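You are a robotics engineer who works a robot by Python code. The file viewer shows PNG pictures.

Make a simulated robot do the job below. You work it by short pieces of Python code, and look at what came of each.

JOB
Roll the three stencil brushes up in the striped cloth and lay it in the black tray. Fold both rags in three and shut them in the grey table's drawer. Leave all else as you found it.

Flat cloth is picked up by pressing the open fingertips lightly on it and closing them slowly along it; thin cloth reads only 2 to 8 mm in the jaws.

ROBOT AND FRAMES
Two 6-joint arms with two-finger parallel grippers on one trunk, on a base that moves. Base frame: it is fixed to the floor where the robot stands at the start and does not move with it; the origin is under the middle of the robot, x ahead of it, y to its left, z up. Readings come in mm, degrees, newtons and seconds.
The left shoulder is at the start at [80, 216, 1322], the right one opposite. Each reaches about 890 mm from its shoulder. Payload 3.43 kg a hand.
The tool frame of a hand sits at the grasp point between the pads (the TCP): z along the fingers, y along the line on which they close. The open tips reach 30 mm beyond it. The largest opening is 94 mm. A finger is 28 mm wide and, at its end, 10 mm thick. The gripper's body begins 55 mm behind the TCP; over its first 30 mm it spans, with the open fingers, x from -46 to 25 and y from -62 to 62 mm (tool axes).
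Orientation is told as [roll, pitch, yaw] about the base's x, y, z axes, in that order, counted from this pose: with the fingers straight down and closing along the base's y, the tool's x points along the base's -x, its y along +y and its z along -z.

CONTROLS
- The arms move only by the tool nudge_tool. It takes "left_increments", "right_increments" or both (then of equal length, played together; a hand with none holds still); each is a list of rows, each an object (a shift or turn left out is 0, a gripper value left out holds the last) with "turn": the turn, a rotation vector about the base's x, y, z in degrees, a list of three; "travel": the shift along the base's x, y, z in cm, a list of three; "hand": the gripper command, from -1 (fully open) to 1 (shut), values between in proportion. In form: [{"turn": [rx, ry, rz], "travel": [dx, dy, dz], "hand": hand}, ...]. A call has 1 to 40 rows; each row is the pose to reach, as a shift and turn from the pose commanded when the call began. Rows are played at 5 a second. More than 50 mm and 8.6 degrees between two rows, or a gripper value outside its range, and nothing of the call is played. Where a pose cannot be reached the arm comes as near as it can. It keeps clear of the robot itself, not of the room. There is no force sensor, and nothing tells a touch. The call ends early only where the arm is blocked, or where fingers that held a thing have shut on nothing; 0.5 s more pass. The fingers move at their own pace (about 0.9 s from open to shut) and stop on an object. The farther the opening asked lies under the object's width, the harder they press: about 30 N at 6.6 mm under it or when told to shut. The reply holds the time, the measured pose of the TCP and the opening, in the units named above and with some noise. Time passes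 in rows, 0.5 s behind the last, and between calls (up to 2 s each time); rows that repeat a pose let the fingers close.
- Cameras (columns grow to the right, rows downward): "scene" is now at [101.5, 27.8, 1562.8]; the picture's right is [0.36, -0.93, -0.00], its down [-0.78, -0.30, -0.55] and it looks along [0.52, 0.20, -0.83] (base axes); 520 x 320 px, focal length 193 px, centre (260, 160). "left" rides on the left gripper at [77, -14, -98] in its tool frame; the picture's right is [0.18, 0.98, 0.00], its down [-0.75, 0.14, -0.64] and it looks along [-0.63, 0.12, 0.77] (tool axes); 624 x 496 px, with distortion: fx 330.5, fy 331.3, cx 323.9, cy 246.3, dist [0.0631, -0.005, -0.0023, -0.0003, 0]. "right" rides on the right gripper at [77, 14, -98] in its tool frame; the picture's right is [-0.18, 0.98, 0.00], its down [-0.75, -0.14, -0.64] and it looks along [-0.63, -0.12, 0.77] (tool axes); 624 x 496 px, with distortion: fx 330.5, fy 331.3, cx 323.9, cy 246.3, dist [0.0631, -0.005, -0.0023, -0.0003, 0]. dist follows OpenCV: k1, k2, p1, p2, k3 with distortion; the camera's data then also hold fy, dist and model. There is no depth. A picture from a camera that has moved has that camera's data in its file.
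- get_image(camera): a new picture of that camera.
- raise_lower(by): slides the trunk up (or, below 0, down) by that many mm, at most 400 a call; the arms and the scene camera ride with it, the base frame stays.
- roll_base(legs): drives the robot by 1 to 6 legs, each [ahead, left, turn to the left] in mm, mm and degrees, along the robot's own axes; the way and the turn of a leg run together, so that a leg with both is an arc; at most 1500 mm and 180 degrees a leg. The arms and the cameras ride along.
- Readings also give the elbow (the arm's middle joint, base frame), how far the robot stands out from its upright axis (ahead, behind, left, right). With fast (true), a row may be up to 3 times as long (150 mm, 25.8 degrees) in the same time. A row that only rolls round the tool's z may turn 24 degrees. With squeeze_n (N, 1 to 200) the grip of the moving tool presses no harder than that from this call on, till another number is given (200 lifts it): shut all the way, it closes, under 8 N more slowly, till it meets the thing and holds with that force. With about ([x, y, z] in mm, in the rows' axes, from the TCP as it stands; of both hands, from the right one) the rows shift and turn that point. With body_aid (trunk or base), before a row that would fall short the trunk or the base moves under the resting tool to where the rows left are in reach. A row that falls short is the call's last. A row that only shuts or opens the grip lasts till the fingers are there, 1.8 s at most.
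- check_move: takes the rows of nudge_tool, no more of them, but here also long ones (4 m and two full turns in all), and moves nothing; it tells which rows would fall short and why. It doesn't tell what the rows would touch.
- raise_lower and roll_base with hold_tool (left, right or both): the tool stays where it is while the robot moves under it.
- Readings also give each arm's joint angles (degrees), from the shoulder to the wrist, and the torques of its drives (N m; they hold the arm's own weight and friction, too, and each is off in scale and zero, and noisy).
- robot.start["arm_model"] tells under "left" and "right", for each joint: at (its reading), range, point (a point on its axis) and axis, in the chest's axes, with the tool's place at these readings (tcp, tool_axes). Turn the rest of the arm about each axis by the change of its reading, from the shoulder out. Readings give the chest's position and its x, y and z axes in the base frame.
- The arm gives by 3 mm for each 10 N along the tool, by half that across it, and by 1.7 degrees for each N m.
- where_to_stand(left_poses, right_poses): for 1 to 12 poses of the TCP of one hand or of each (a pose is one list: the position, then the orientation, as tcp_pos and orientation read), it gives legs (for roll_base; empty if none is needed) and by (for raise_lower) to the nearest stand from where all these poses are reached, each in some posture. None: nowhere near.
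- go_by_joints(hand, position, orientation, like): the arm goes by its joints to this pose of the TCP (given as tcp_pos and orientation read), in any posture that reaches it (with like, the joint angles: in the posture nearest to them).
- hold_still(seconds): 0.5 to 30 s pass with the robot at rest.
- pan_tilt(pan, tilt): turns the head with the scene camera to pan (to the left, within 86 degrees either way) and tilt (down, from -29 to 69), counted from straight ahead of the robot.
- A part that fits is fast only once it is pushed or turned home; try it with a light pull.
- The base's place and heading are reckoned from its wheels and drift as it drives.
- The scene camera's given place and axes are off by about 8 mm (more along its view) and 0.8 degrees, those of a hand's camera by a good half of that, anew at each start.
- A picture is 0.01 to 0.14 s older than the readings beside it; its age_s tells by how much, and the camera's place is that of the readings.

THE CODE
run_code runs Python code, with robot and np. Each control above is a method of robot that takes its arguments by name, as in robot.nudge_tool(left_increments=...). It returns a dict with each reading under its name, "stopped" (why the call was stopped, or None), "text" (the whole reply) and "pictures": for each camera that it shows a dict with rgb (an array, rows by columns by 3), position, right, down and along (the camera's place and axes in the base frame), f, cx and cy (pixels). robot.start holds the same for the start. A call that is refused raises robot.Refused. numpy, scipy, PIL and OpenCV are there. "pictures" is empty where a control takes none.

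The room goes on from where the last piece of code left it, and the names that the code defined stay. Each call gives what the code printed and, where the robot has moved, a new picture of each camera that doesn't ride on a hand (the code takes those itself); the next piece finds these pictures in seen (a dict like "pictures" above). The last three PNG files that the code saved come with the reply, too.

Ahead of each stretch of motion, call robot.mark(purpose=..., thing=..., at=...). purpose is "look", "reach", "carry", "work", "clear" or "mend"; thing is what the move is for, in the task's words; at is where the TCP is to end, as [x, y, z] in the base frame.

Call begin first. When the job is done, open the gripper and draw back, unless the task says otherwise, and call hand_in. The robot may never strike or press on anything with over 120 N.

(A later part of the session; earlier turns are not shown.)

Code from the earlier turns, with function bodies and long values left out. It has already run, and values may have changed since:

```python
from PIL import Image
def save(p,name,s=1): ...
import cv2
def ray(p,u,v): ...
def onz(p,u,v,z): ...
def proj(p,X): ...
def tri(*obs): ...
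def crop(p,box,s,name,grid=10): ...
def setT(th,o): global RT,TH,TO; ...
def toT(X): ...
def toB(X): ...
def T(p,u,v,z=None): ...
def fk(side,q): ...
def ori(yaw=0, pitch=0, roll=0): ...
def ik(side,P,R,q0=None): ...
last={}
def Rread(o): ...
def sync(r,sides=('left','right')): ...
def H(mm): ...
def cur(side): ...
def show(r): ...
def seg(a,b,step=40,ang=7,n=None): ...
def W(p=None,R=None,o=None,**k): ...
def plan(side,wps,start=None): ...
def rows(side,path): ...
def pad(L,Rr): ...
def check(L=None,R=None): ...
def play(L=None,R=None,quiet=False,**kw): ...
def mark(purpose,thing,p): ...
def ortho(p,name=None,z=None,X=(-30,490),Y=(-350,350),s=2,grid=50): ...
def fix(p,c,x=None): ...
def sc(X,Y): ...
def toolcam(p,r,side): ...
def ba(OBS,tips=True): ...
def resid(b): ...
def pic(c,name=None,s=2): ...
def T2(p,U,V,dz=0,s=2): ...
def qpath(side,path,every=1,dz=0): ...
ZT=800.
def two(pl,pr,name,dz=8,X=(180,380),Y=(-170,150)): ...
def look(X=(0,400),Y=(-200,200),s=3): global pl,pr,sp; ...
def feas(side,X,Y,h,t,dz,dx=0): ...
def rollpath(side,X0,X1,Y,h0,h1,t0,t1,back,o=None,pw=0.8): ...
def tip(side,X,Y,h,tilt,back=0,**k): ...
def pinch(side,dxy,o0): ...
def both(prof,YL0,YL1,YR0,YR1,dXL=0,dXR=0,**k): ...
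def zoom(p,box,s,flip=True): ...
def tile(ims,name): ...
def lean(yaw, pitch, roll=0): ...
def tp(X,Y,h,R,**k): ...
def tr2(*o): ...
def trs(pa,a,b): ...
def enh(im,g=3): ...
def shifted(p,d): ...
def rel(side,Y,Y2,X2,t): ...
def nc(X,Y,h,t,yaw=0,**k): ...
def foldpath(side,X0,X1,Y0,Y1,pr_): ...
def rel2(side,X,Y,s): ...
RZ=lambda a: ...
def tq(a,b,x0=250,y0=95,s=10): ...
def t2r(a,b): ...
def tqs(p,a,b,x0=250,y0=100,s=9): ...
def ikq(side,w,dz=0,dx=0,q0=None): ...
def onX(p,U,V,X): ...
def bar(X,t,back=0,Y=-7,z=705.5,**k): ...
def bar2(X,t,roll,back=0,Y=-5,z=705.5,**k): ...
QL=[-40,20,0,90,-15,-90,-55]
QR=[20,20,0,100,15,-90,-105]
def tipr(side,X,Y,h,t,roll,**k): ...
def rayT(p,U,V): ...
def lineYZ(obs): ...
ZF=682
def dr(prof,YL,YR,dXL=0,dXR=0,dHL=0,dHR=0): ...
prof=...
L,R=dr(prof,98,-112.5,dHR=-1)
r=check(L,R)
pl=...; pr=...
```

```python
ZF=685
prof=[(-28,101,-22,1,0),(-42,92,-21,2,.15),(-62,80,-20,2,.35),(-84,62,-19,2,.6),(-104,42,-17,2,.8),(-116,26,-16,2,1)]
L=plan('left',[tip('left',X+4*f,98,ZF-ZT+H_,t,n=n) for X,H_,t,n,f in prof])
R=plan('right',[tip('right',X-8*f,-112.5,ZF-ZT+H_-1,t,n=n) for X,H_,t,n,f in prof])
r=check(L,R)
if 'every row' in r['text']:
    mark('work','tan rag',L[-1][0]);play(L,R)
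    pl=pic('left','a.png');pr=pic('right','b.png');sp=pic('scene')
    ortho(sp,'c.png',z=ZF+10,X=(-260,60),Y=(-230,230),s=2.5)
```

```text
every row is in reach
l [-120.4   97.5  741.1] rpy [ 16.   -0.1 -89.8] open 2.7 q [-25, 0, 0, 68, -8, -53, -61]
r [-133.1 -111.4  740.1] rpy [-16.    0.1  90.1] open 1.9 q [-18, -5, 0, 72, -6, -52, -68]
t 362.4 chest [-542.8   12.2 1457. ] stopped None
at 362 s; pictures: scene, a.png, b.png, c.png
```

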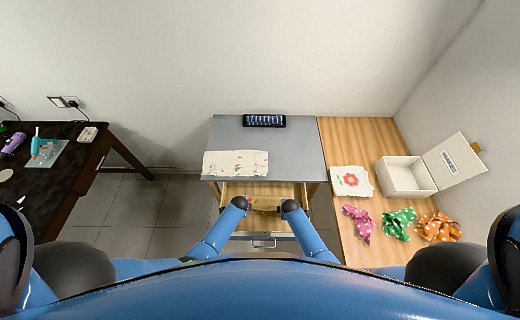

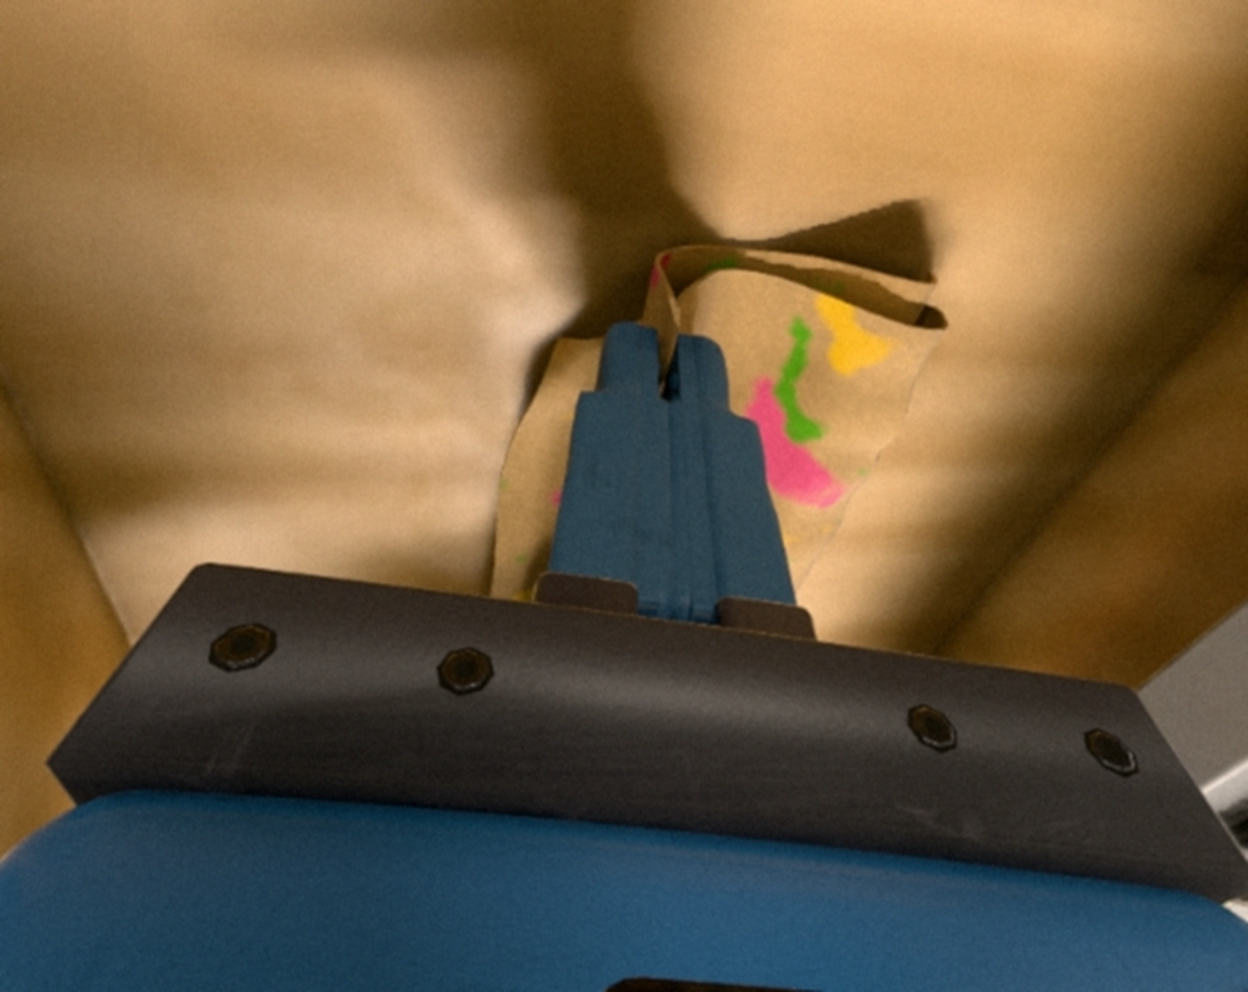

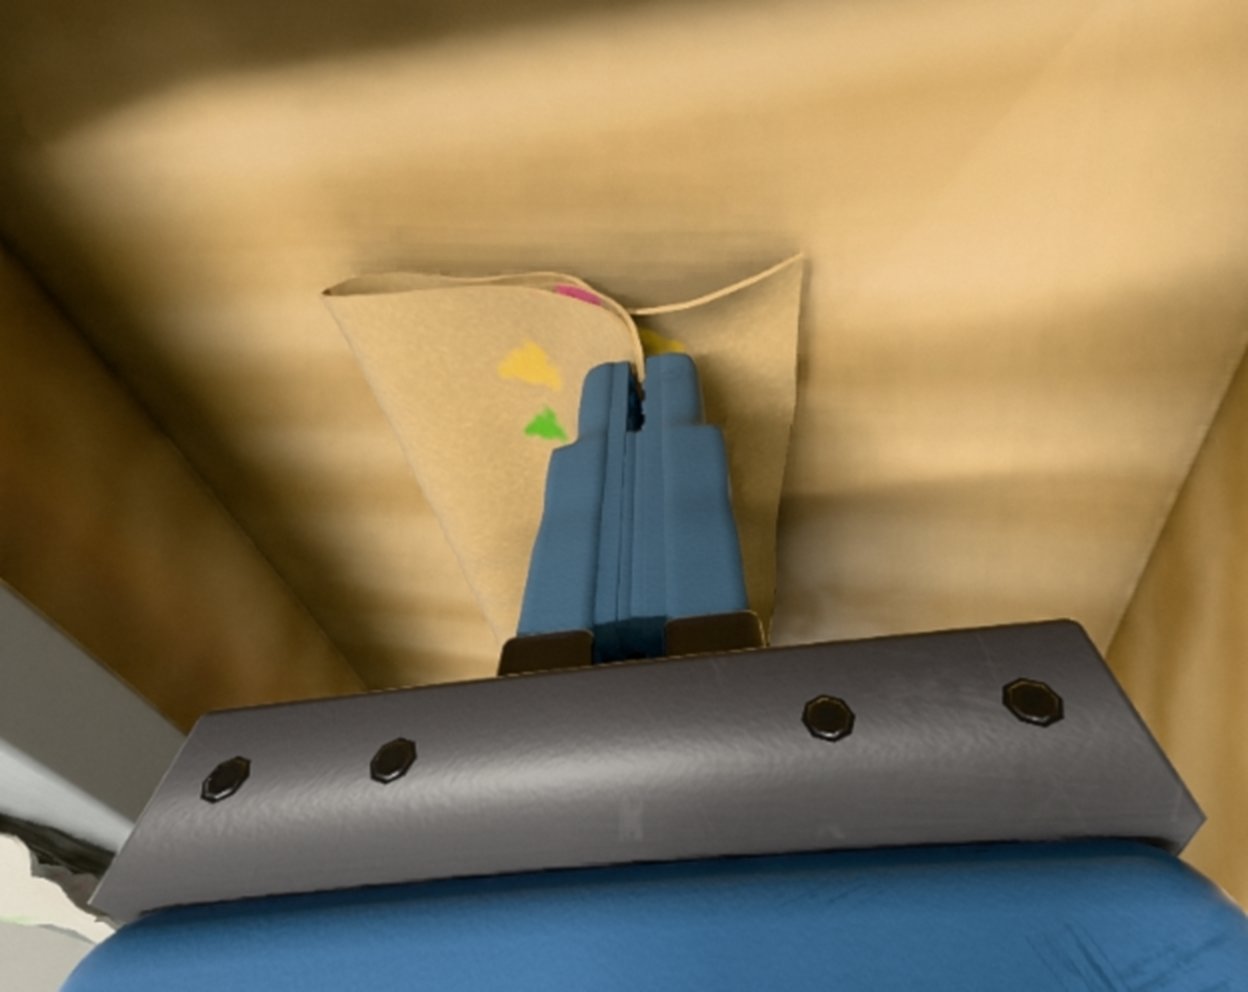

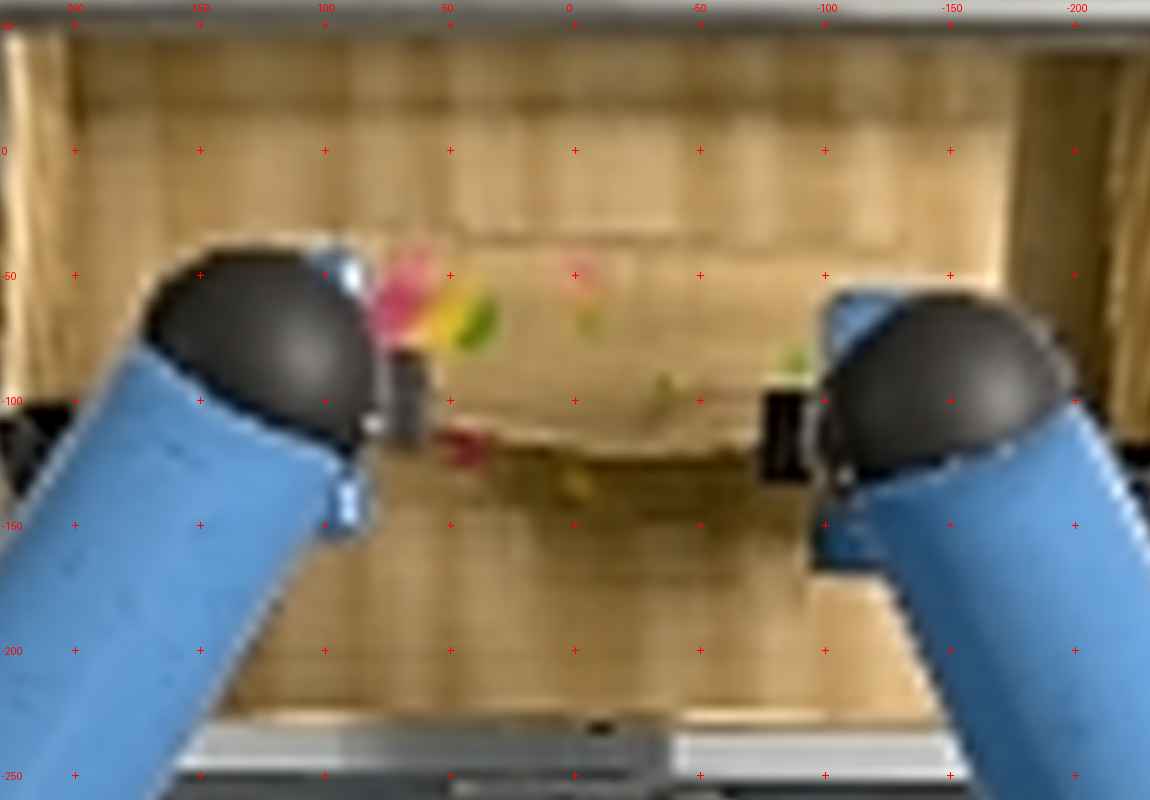

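```python
dz=ZF-800
print('L fold',T2(pl,945,325,dz+10),T2(pl,880,460,dz+10),T2(pl,810,570,dz+10),'flap',T2(pl,936,281,dz+10),'edge',T2(pl,557,338,dz+3),T2(pl,505,460,dz+3),T2(pl,492,590,dz+3))
print('R fold',T2(pr,322,294,dz+7),T2(pr,410,460,dz+7),T2(pr,495,630,dz+7),'edge',T2(pr,803,254,dz+3),T2(pr,790,450,dz+3),T2(pr,770,640,dz+3))
print('back',T2(pr,5,240,dz),T2(pr,360,675,dz),T2(pl,1240,300,dz),T2(pl,935,650,dz),'front',T2(pr,1245,345,dz),T2(pr,1108,655,dz),T2(pl,70,520,dz),T2(pl,130,640,dz))
```

```text
L fold [-28.2 107.5 695. ] [-25.7  62.1 695. ] [-30.7  12.3 695. ] flap [-37.9 118.9 695. ] edge [-129.7   95.2  688. ] [-139.8   58.6  688. ] [-140.9    6.3  688. ]
R fold [ -33.3 -135.7  692. ] [-33.3 -80.4 692. ] [-31.6   7.2 692. ] edge [-157.3 -137.   688. ] [-152.8  -85.5  688. ] [-142.4   -2.4  688. ]
back [  76.3 -152.2  685. ] [ 76.2  72.8 685. ] [ 86.2 115.2 685. ] [ 75.8 -66.5 685. ] front [-238.1 -110.7  685. ] [-238.3  -11.5  685. ] [-236.5   39.5  685. ] [-236.2   -5.9  685. ]
at 362 s; pictures: none, as the robot has not moved
```

```python
h0=ZF-ZT
L=plan('left',[tip('left',-122,98,h0+11,-17,n=2),tip('left',-122,98,h0+11,-17,o=20,n=2),tip('left',-122,98,h0+11,-17,back=35,n=2),tip('left',-125,110,h0+115,-12,o=30,n=3)])
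R=plan('right',[tip('right',-136,-112,h0+9,-16,n=2),tip('right',-136,-112,h0+9,-16,o=20,n=2),tip('right',-136,-112,h0+9,-16,back=35,n=2),tip('right',-135,-105,h0+115,-12,o=30,n=3)])
r=check(L,R)
if 'every row' in r['text']:
    mark('work','tan rag',L[1][0]);play(L[:2],R[:2],quiet=True)
    mark('clear','tan rag',L[-1][0]);play(L[2:],R[2:])
    pl=pic('left','a.png');pr=pic('right','b.png');sp=pic('scene')
    ortho(sp,'c.png',z=ZF+10,X=(-260,60),Y=(-230,230),s=2.5)
```

```text
every row is in reach
l [-131.9  109.4  830.5] rpy [ 11.9  -0.2 -89.9] open 30.2 q [-22, -6, 0, 92, -4, -74, -67]
r [-141.3 -103.7  831.4] rpy [-12.1   0.1  90.1] open 30.0 q [-19, -9, 0, 94, -4, -74, -70]
t 366.1 chest [-542.6   12.2 1457. ] stopped None
at 366 s; pictures: scene, a.png, b.png, c.png
```

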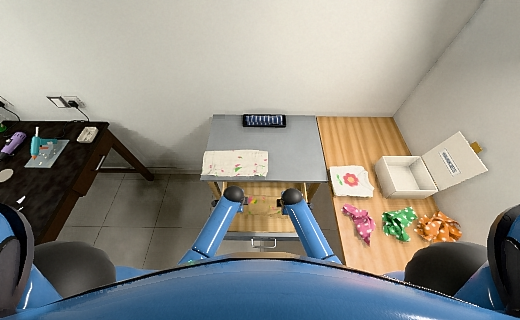

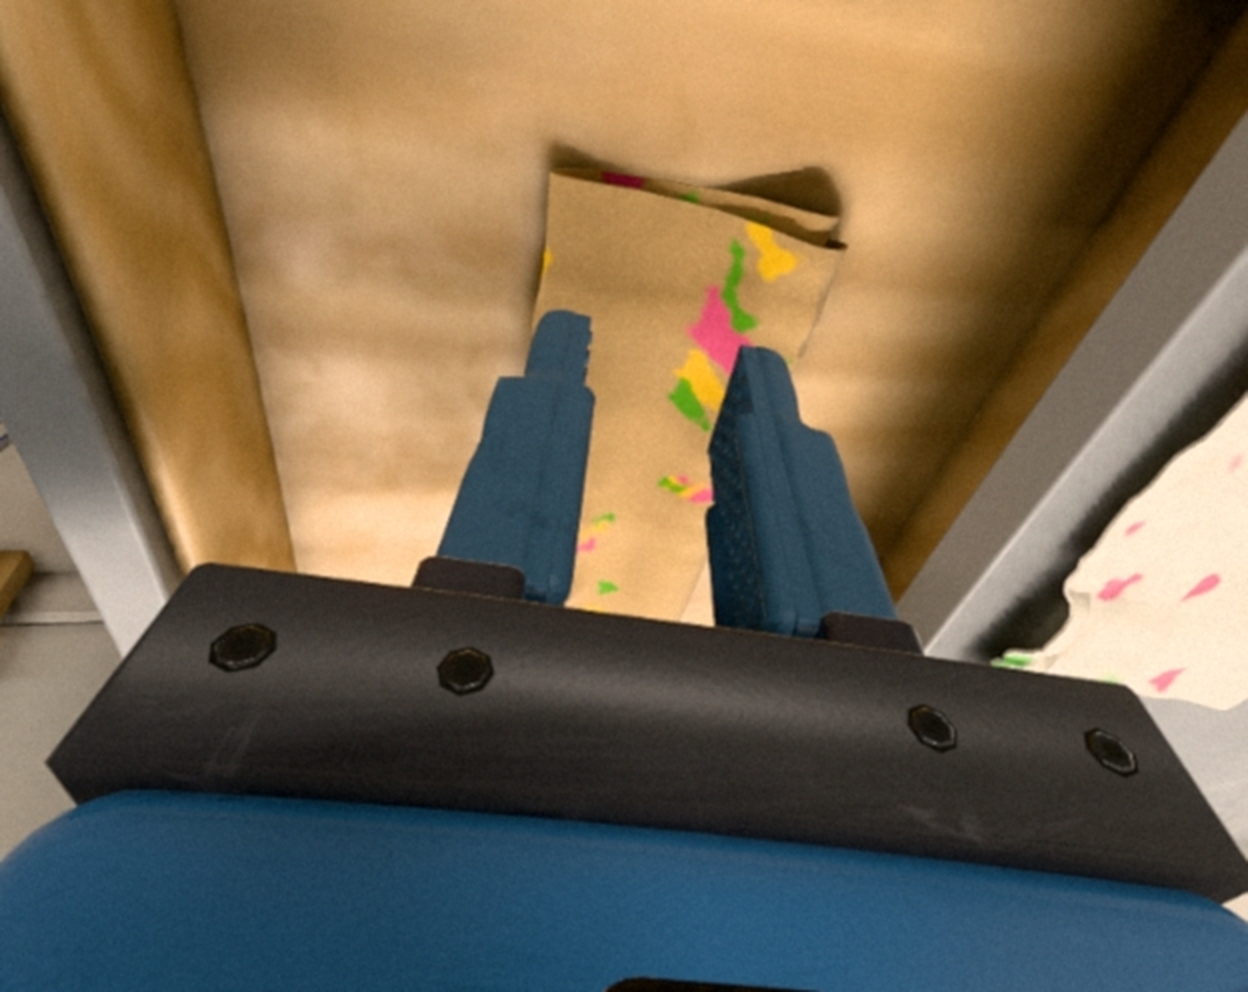

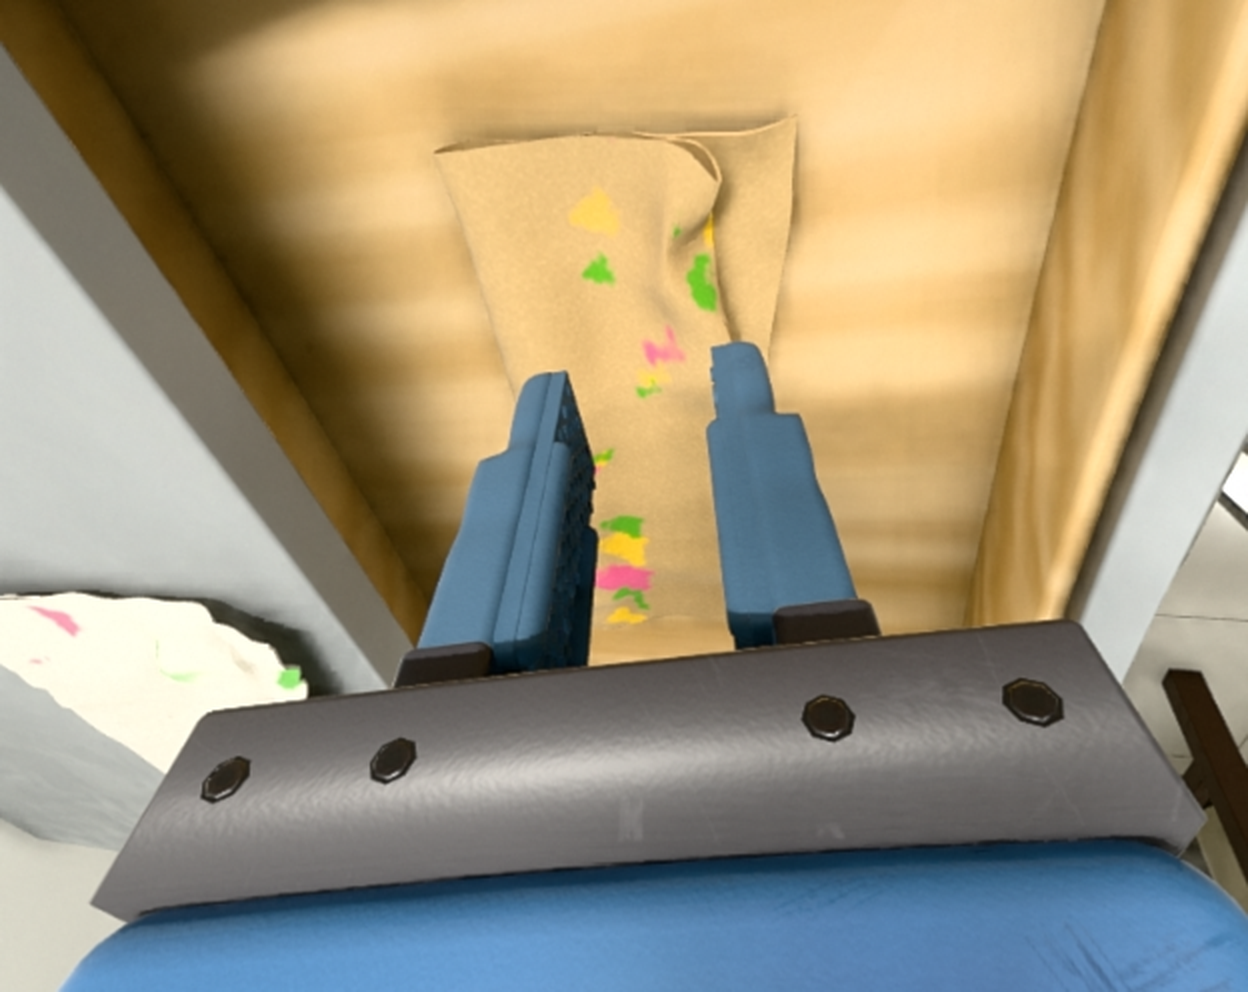

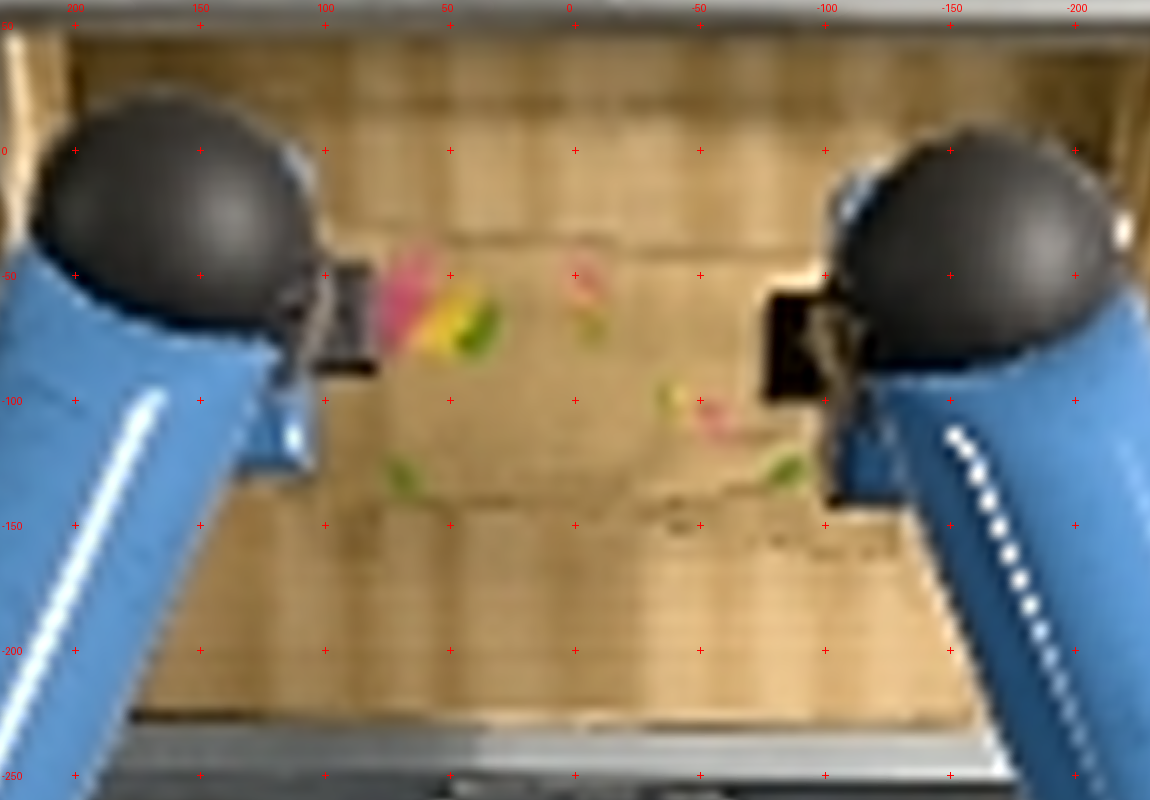

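```python
dz=ZF-800
for H_ in (8,15,22,30): print(H_,T2(pr,720,180,dz+H_),T2(pr,712,210,dz+H_),T2(pr,716,300,dz+H_),T2(pr,668,250,dz+H_),T2(pr,670,140,dz+H_))
print(T2(pr,795,118,dz+3),T2(pr,434,153,dz+6),T2(pl,551,172,dz+8),T2(pl,846,244,dz+8))
Image.fromarray(pr['rgb'][40:190,200:420]).resize((1320,900),Image.BICUBIC).save('a.png')
uv=proj(sp,toB([-128,-85,ZF+10]))[0];print(trs(pr,(702,280),uv))
uv=proj(sp,toB([-107,-54,ZF+10]))[0];print(trs(pr,(662,350),uv))
print(tr2((pl,607,587),(pr,598,270)),tr2((pl,588,546),(pr,662,350)))
```

```text
8 [-138.8 -120.   693. ] [-135.1 -111.1  693. ] [-133.   -79.7  693. ] [-118.1  -99.5  693. ] [-124.2 -133.4  693. ]
15 [-139.9 -122.   700. ] [-136.4 -113.4  700. ] [-134.4  -83.   700. ] [-119.9 -102.2  700. ] [-125.8 -135.1  700. ]
22 [-141.  -124.1  707. ] [-137.7 -115.8  707. ] [-135.7  -86.2  707. ] [-121.6 -104.8  707. ] [-127.4 -136.7  707. ]
30 [-142.4 -126.4  715. ] [-139.1 -118.4  715. ] [-137.2  -90.   715. ] [-123.7 -107.9  715. ] [-129.2 -138.5  715. ]
[-162.4 -132.9  688. ] [ -40.8 -138.9  691. ] [-139.4  118.7  693. ] [-28.7 108.8 693. ]
(array([-127.1,  -85.7,  689.1]), [0.9, 0.9])
(array([-104.7,  -54.9,  683. ]), [1.6, 1.6])
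(array([-87.5, -91.6, 685. ]), [0.1, 0.1]) (array([-105.2,  -56.9,  686.6]), [2.2, 2.2])
at 366 s; pictures: a.png
```

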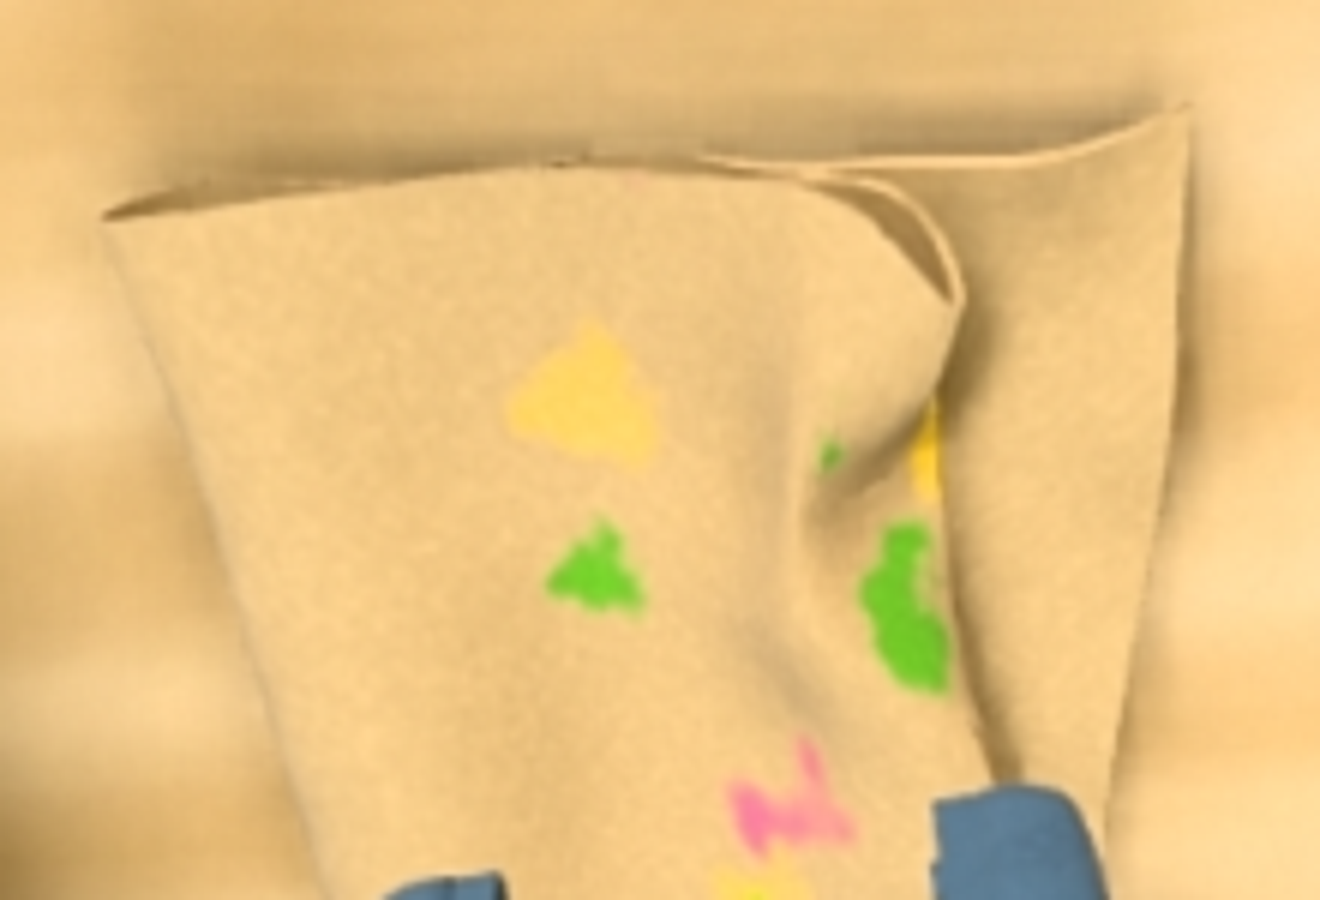

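```python
ZF=681
def tz(side,X,Y,z,t,**k): return tip(side,X,Y,z-ZT,t,**k)
R=plan('right',[tz('right',-98,-118,725,-12,n=2),tz('right',-94,-119,702,-12,n=2),tz('right',-114,-119,698,-12,n=2),tz('right',-129,-119,693,-12,n=2),tz('right',-132,-119,715,-12,n=2),tz('right',-130,-105,800,-12,n=3)])
r=check(None,R)
if 'every row' in r['text']:
    mark('work','tan rag',R[7][0]);play(None,R)
    pr=pic('right','b.png')
```

```text
every row is in reach
l [-131.4  110.4  830.5] rpy [ 12.   -0.2 -89.9] open 30.2 q [-22, -6, 0, 92, -4, -74, -67]
r [-136.  -103.4  831.2] rpy [-12.1   0.1  90.1] open 30.0 q [-19, -8, 0, 94, -4, -74, -70]
t 369.3 chest [-542.6   12.2 1457. ] stopped None
at 369 s; pictures: scene, b.png
```

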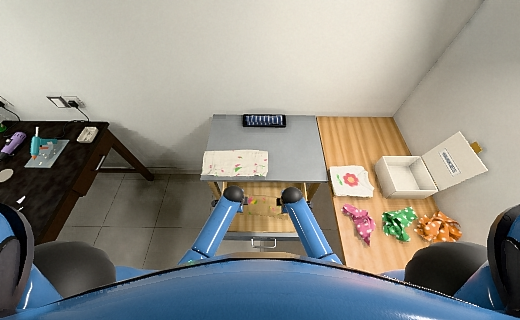

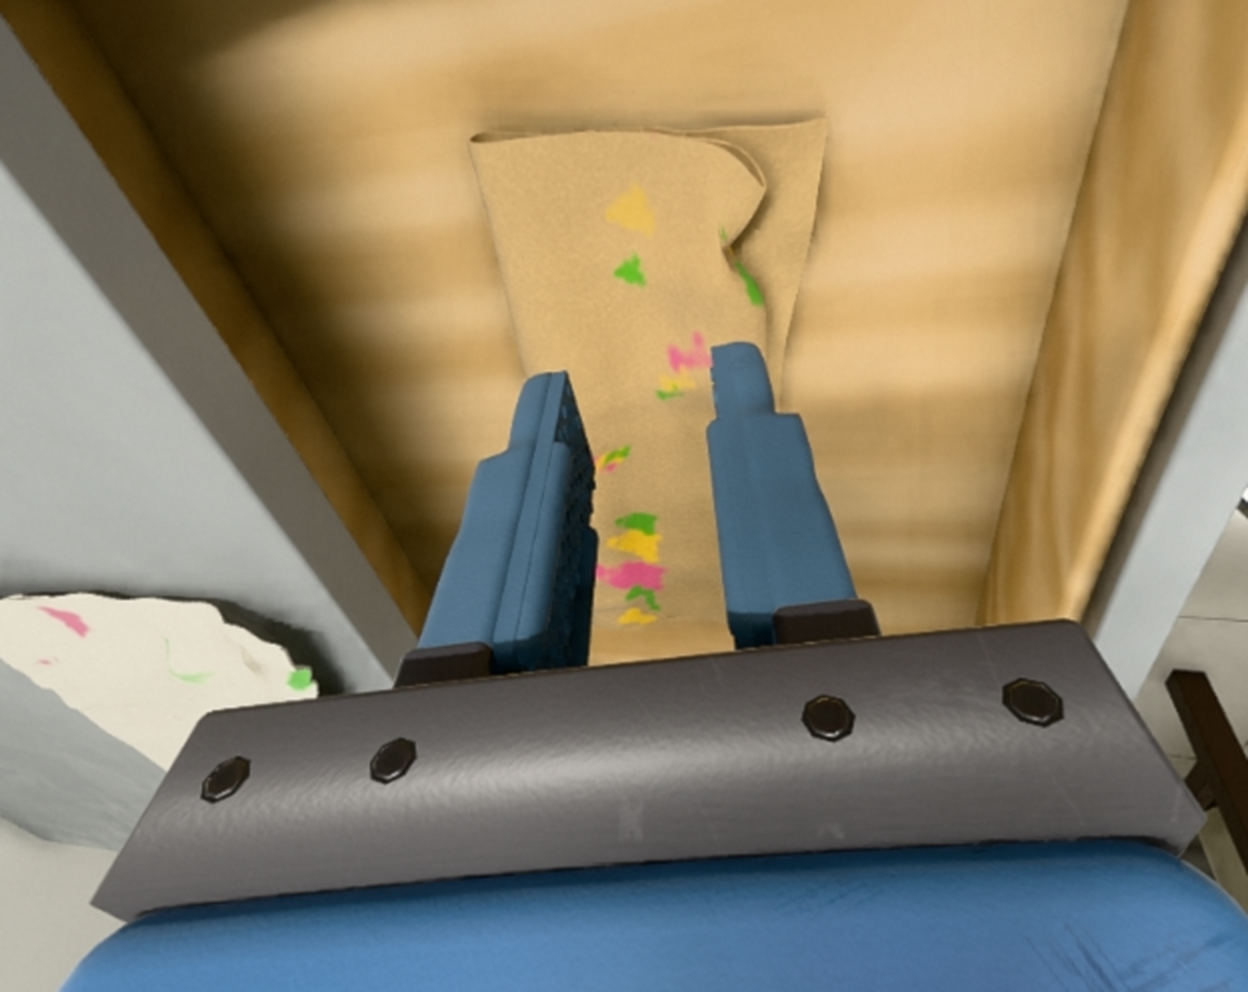

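```python
ch=toT(last['chest position'])
# finger outline in the tool frame, from the right camera
P,Rm=np.array(last['right_tcp_pos']),Rread(last['right_orientation'])
def intool(p,U,V,x=14):
    c=Rm.T@(np.array(p['position'])-P);d=Rm.T@ray(p,U/2-.25,V/2-.25);return c+d*(x-c[0])/d[0]
for a in ((712,347),(762,347),(775,413),(800,414),(822,500),(853,600),(875,606),(880,635),(735,615)): print(a,intool(pr,*a))
for dz in (0,-200):
    for X,h,t in ((20,55,-20),(60,55,-16),(108,35,-6),(113,0,0)):
        print(dz,X,h,t,ikq('left',tip('left',X,290,h,t),dz,0,QL),ikq('right',tip('right',X,-5,h,t),dz,0,QR))
for X,z,t in ((-225,900,-10),(-225,840,-10),(-140,750,-10),(-208,690,0)):
    print(X,z,t,ikq('left',tz('left',X,148,z,t),0,0,QL),ikq('right',tz('right',X,-162,z,t),0,0,QR))
L=plan('left',[tz('left',-225,148,900,-10),tz('left',-225,148,840,-10),tz('left',-140,148,750,-10),tz('left',-208,148,690,0)])
R=plan('right',[tz('right',-225,-162,900,-10),tz('right',-225,-162,840,-10),tz('right',-140,-162,750,-10),tz('right',-208,-162,690,0)])
r=check(L,R)
```

```text
(712, 347) [14.  16.4 31.9]
(762, 347) [14.  26.5 28.4]
(775, 413) [14.  25.7  4.3]
(800, 414) [14.  29.9  2.8]
(822, 500) [ 14.   29.2 -20.1]
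(853, 600) [ 14.   29.2 -39.5]
(875, 606) [ 14.   31.6 -40.9]
(880, 635) [ 14.   31.  -45.2]
(735, 615) [ 14.   14.2 -39.8]
0 20 55 -20 ([9, 8, 0, 83, 3, -72, -99], np.float64(0.0)) ([-26, 15, 0, 74, -9, -71, -62], np.float64(0.0))
0 60 55 -16 ([8, 18, 0, 71, 2, -73, -98], np.float64(0.0)) ([-23, 25, 0, 60, -7, -71, -65], np.float64(0.0))
0 108 35 -6 ([6, 39, 0, 33, 1, -66, -97], np.float64(0.0)) ([-20, 50, 0, 12, -2, -55, -69], np.float64(11.9))
0 113 0 0 ([6, 47, 0, 12, 0, -55, -96], np.float64(25.5)) ([-19, 48, 0, 12, 0, -53, -71], np.float64(44.8))
-200 20 55 -20 ([9, 15, 0, 111, 3, -107, -97], np.float64(0.0)) ([-26, 21, 0, 103, -9, -105, -68], np.float64(0.0))
-200 60 55 -16 ([8, 23, 0, 100, 2, -107, -97], np.float64(0.0)) ([-23, 28, 0, 91, -7, -105, -69], np.float64(0.0))
-200 108 35 -6 ([6, 36, 0, 76, 1, -106, -96], np.float64(0.0)) ([-20, 41, 0, 66, -2, -102, -71], np.float64(0.0))
-200 113 0 0 ([6, 40, 0, 62, 0, -102, -96], np.float64(0.0)) ([-19, 47, 0, 50, 0, -97, -71], np.float64(0.0))
-225 900 -10 ([-22, -23, 0, 124, -4, -91, -68], np.float64(0.0)) ([-12, -25, 0, 125, -2, -90, -78], np.float64(0.0))
-225 840 -10 ([-22, -23, 0, 113, -4, -81, -68], np.float64(0.0)) ([-12, -24, 0, 114, -2, -80, -78], np.float64(0.0))
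-140 750 -10 ([-16, -7, 0, 83, -3, -67, -73], np.float64(0.0)) ([-8, -8, 0, 84, -2, -66, -81], np.float64(0.0))
-208 690 0 ([-17, -7, 0, 72, 0, -65, -73], np.float64(0.0)) ([-9, -8, 0, 73, 0, -65, -81], np.float64(0.0))
every row is in reach
at 369 s; pictures: scene
```

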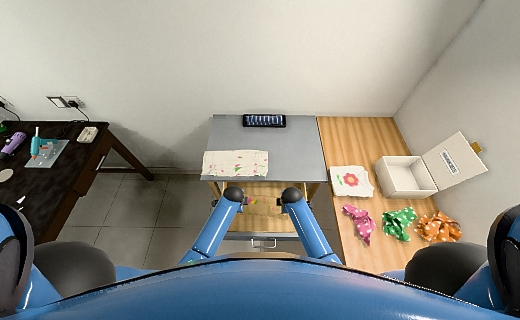

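```python
L=plan('left',[tip('left',-70,190,50,-14,n=3,o=38,soft=1),tip('left',55,300,60,-14,n=5,o=42)])
R=plan('right',[tip('right',-70,-75,50,-14,n=3,o=38,soft=1),tip('right',55,-12,60,-14,n=5,o=42)])
r=check(L,R)
if 'every row' in r['text']:
    mark('reach','white rag',tip('left',113,305,0,0)['p']);play(L,R,quiet=True)
    r=robot.raise_lower(by=-180,hold_tool='both');sync(r);show(r);ch=toT(last['chest position'])
    pl=pic('left','a.png');pr=pic('right','b.png');sp=pic('scene')
    ortho(sp,'c.png',z=ZF+6,X=(-260,60),Y=(-230,230),s=2.5)
```

```text
every row is in reach
l [ 48.  299.9 890.4] rpy [ 13.9  -0.1 -90. ] open 40.8 q [9, 23, 0, 98, 2, -107, -98]
r [ 48.5 -10.9 890.6] rpy [-14.2   0.1  90.1] open 40.8 q [-22, 28, 0, 90, -6, -105, -70]
t 375.4 chest [-542.6   12.3 1277.2] stopped None
at 375 s; pictures: scene, a.png, b.png, c.png
```

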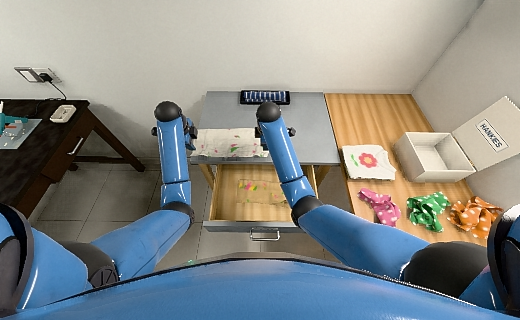

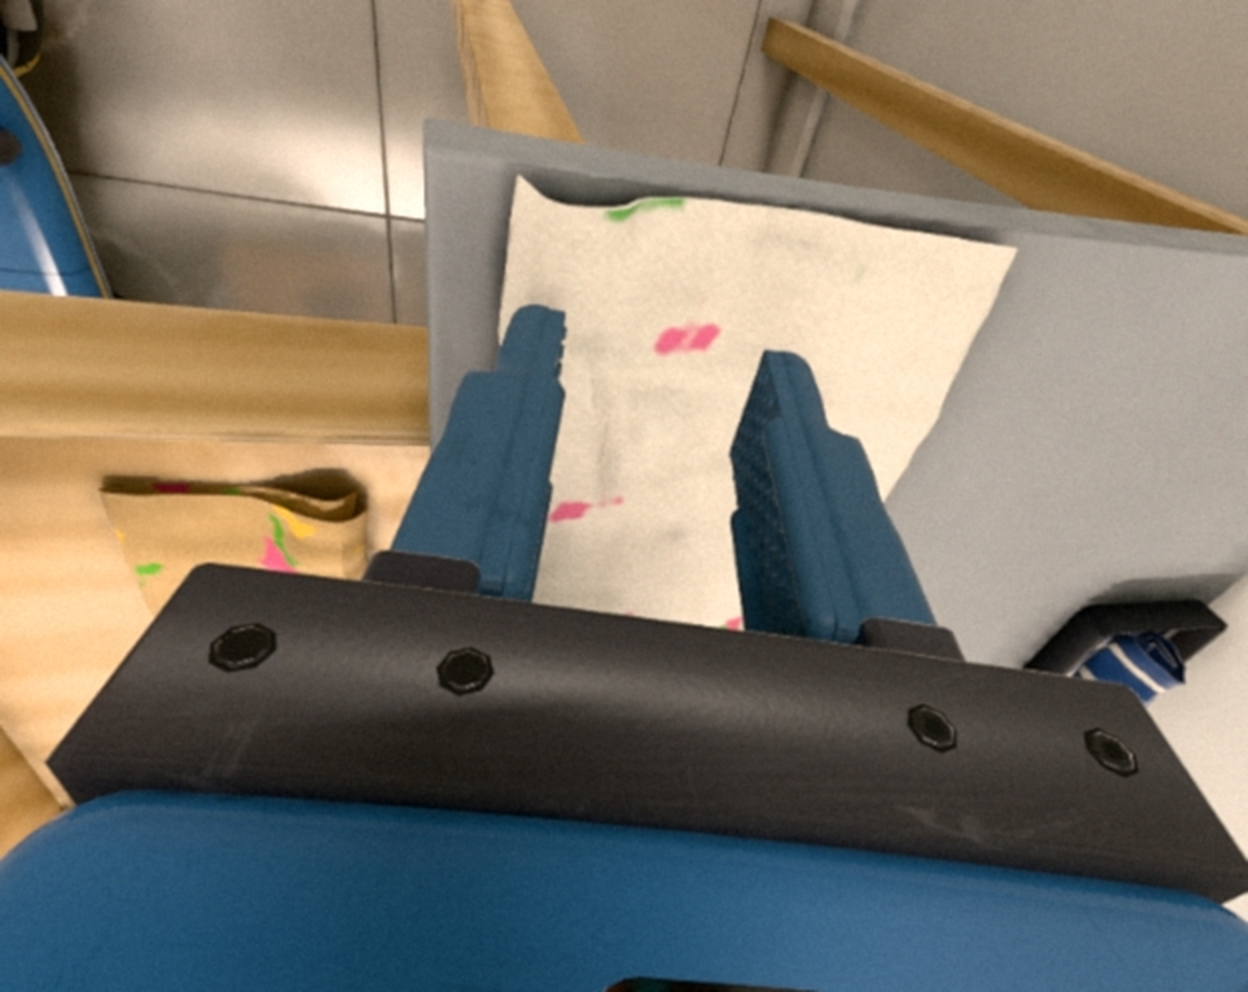

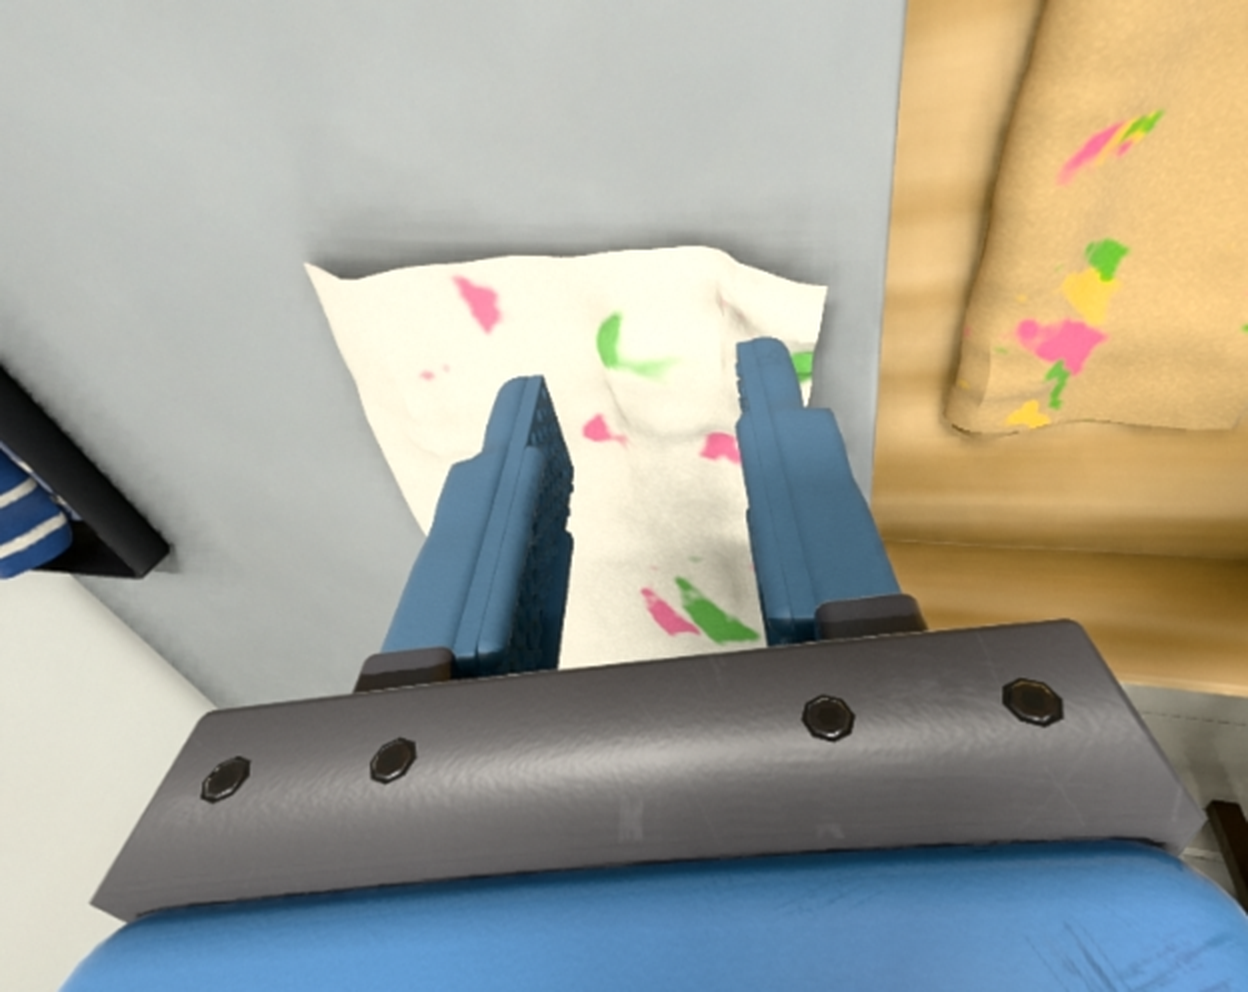

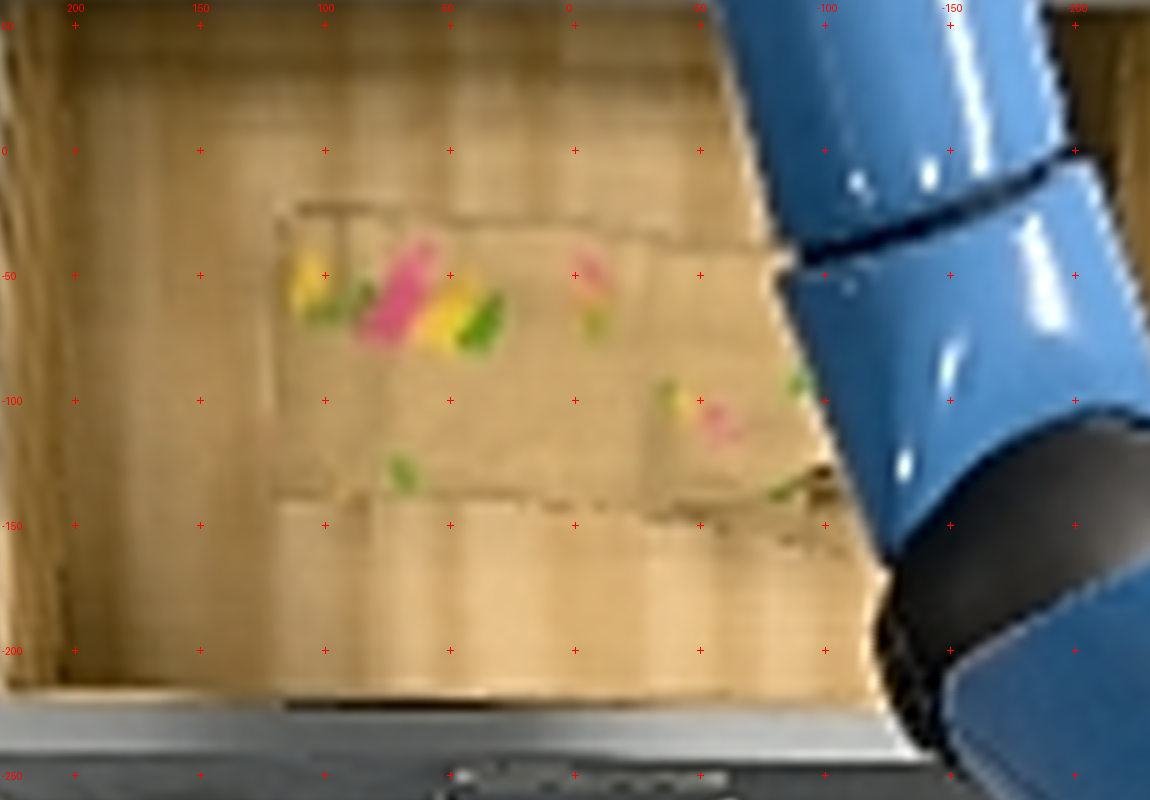

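```python
def enh(im,lo,hi):
    a=np.array(im).astype(float);g=a.mean(2);g=cv2.GaussianBlur(g,(0,0),2)
    return Image.fromarray(np.clip((g-lo)/(hi-lo)*255,0,255).astype('u1'))
a=ortho(pl,None,z=803,X=(0,220),Y=(150,350),s=3);b=ortho(pr,None,z=803,X=(0,220),Y=(-60,140),s=3)
im=Image.new('RGB',(1200,660));im.paste(a,(0,0));im.paste(b,(600,0));im.save('a.png')
im=Image.new('L',(1200,660));im.paste(enh(a,190,240),(0,0));im.paste(enh(b,215,255),(600,0));im.save('b.png')
print('L',[T2(pl,*q,3) for q in ((518,176),(500,330),(700,198),(860,220),(1018,248),(890,495))],'table edge',T2(pl,700,180,0),T2(pl,1100,233,0))
print('R',[T2(pr,*q,3) for q in ((827,286),(812,380),(705,246),(560,257),(350,278),(304,263),(425,535))])
```

```text
L [array([ 29.6, 321.5, 803. ]), array([ 26.9, 280.2, 803. ]), array([ 77.3, 322.2, 803. ]), array([126.9, 321.7, 803. ]), array([185.2, 318.6, 803. ]), array([190.6, 215.5, 803. ])] table edge [ 77.3 325.7 800. ] [215.5 324.6 800. ]
R [array([ 19.8, -12.4, 803. ]), array([ 24.1,  16.6, 803. ]), array([ 51.6, -26.1, 803. ]), array([ 94.5, -26.5, 803. ]), array([168.5, -24.7, 803. ]), array([182.8, -30.4, 803. ]), array([195.2,  93. , 803. ])]
at 375 s; pictures: a.png, b.png
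```

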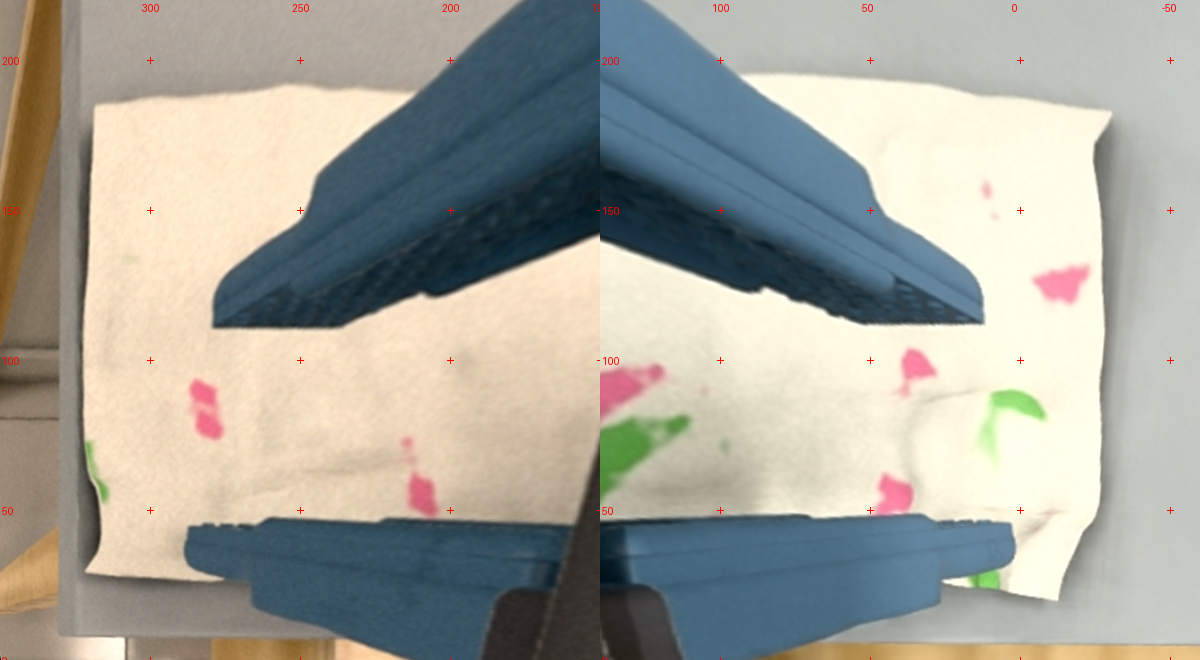

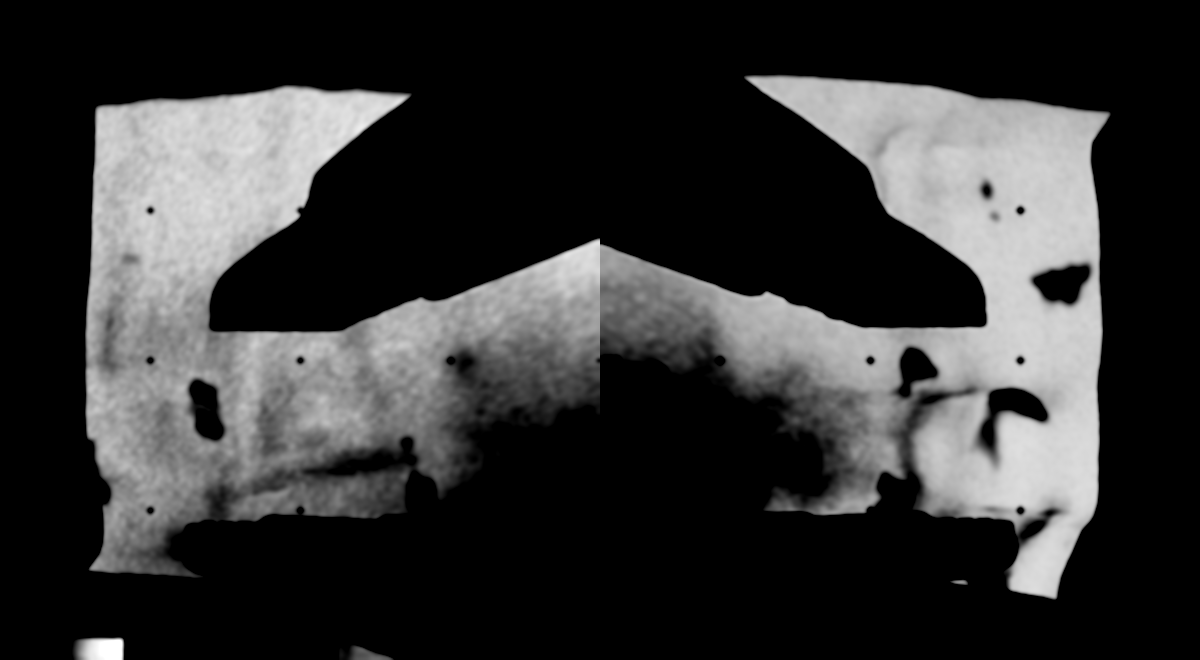

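```python
L=plan('left',[tip('left',104,304,22,-3,n=3,o=40,soft=1),tip('left',107,304,8,0,n=1),tip('left',107,304,-0.5,0,n=2)])
R=plan('right',[tip('right',100,-9,22,-3,n=3,o=40,soft=1),tip('right',103,-9,8,0,n=1),tip('right',103,-9,-1.2,0,n=2)])
r=check(L,R)
if 'every row' in r['text']:
    mark('reach','white rag',L[-1][0]);play(L,R)
    plW0=pic('left');prW0=pic('right')
    play(pinch('left',(0,0),40),pinch('right',(0,0),40),squeeze_n=20)
    look(X=(-50,300),Y=(-100,380),s=2)
```

```text
every row is in reach
l [106.5 303.6 832.6] rpy [  0.5   0.2 -90.1] open 39.7 q [7, 39, 0, 61, 0, -100, -98]
r [102.9  -9.  832.1] rpy [-0.4 -0.1 90.1] open 40.0 q [-19, 44, 0, 52, 0, -96, -71]
t 377.5 chest [-544.5   11.9 1277.2] stopped None
STOPPED clock: 380.6
left_tcp_pos: [720.7, 320.4, 833.1]
left_orientation: [0.5, 0.1, -67.1]
left_opening: 13.0
left_joint angles: [7.2, 38.8, 0.0, 61.5, 0.0, -99.8, -97.6]
left_joint torques: [0.46, 16.91, 0.03, 7.12, -0.07, 0.06, 0.07]
left_elbow: [445.0, 158.0, 1018.0]
right_tcp_pos: [839.8, 31.9, 832.8]
right_orientation: [-0.4, -0.3, 113.2]
right_opening: 7.6
right_joint angles: [-18.6, 43.7, 0.0, 52.3, 0.1, -95.6, -71.2]
right_joint torques: [-1.4, 20.3, 0.27, 6.64, 0.01, -0.05, 0.17]
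right_elbow: [601.0, -183.0, 1041.0]
left joints allow a turn about the tool's z of: [70.0, -270.0]
right joints allow a turn about the tool's z of: [240.0, -100.0]
trunk travel left (down, up): [-609.0, 231.0]
robot x, y, heading: [235.3, -199.6, 23.3]
stands out: [700.0, 400.0, 390.0, 360.0]
chest position: [235.8, -202.1, 1277.0]
chest axes: [[0.9185, 0.3954, 0.0003], [-0.3954, 0.9185, 0.0001], [-0.0002, -0.0002, 1.0]]
head pan, tilt: [-0.1, 57.9]
stopped in row 5 (right hand): the held thing left the tool; the commanded pose is now the measured one
l [107.3 303.6 833.1] rpy [  0.5   0.1 -90.1] open 13.0 q [7, 39, 0, 62, 0, -100, -98]
r [104.2  -8.5 832.8] rpy [-0.4 -0.3 90.2] open 7.6 q [-19, 44, 0, 52, 0, -96, -71]
t 380.6 chest [-543.2   12.1 1277. ] stopped stopped in row 5 (right hand): the held thing left the tool; the commanded pose is now the measured one
at 381 s; pictures: scene, a.png, b.png, c.png
```

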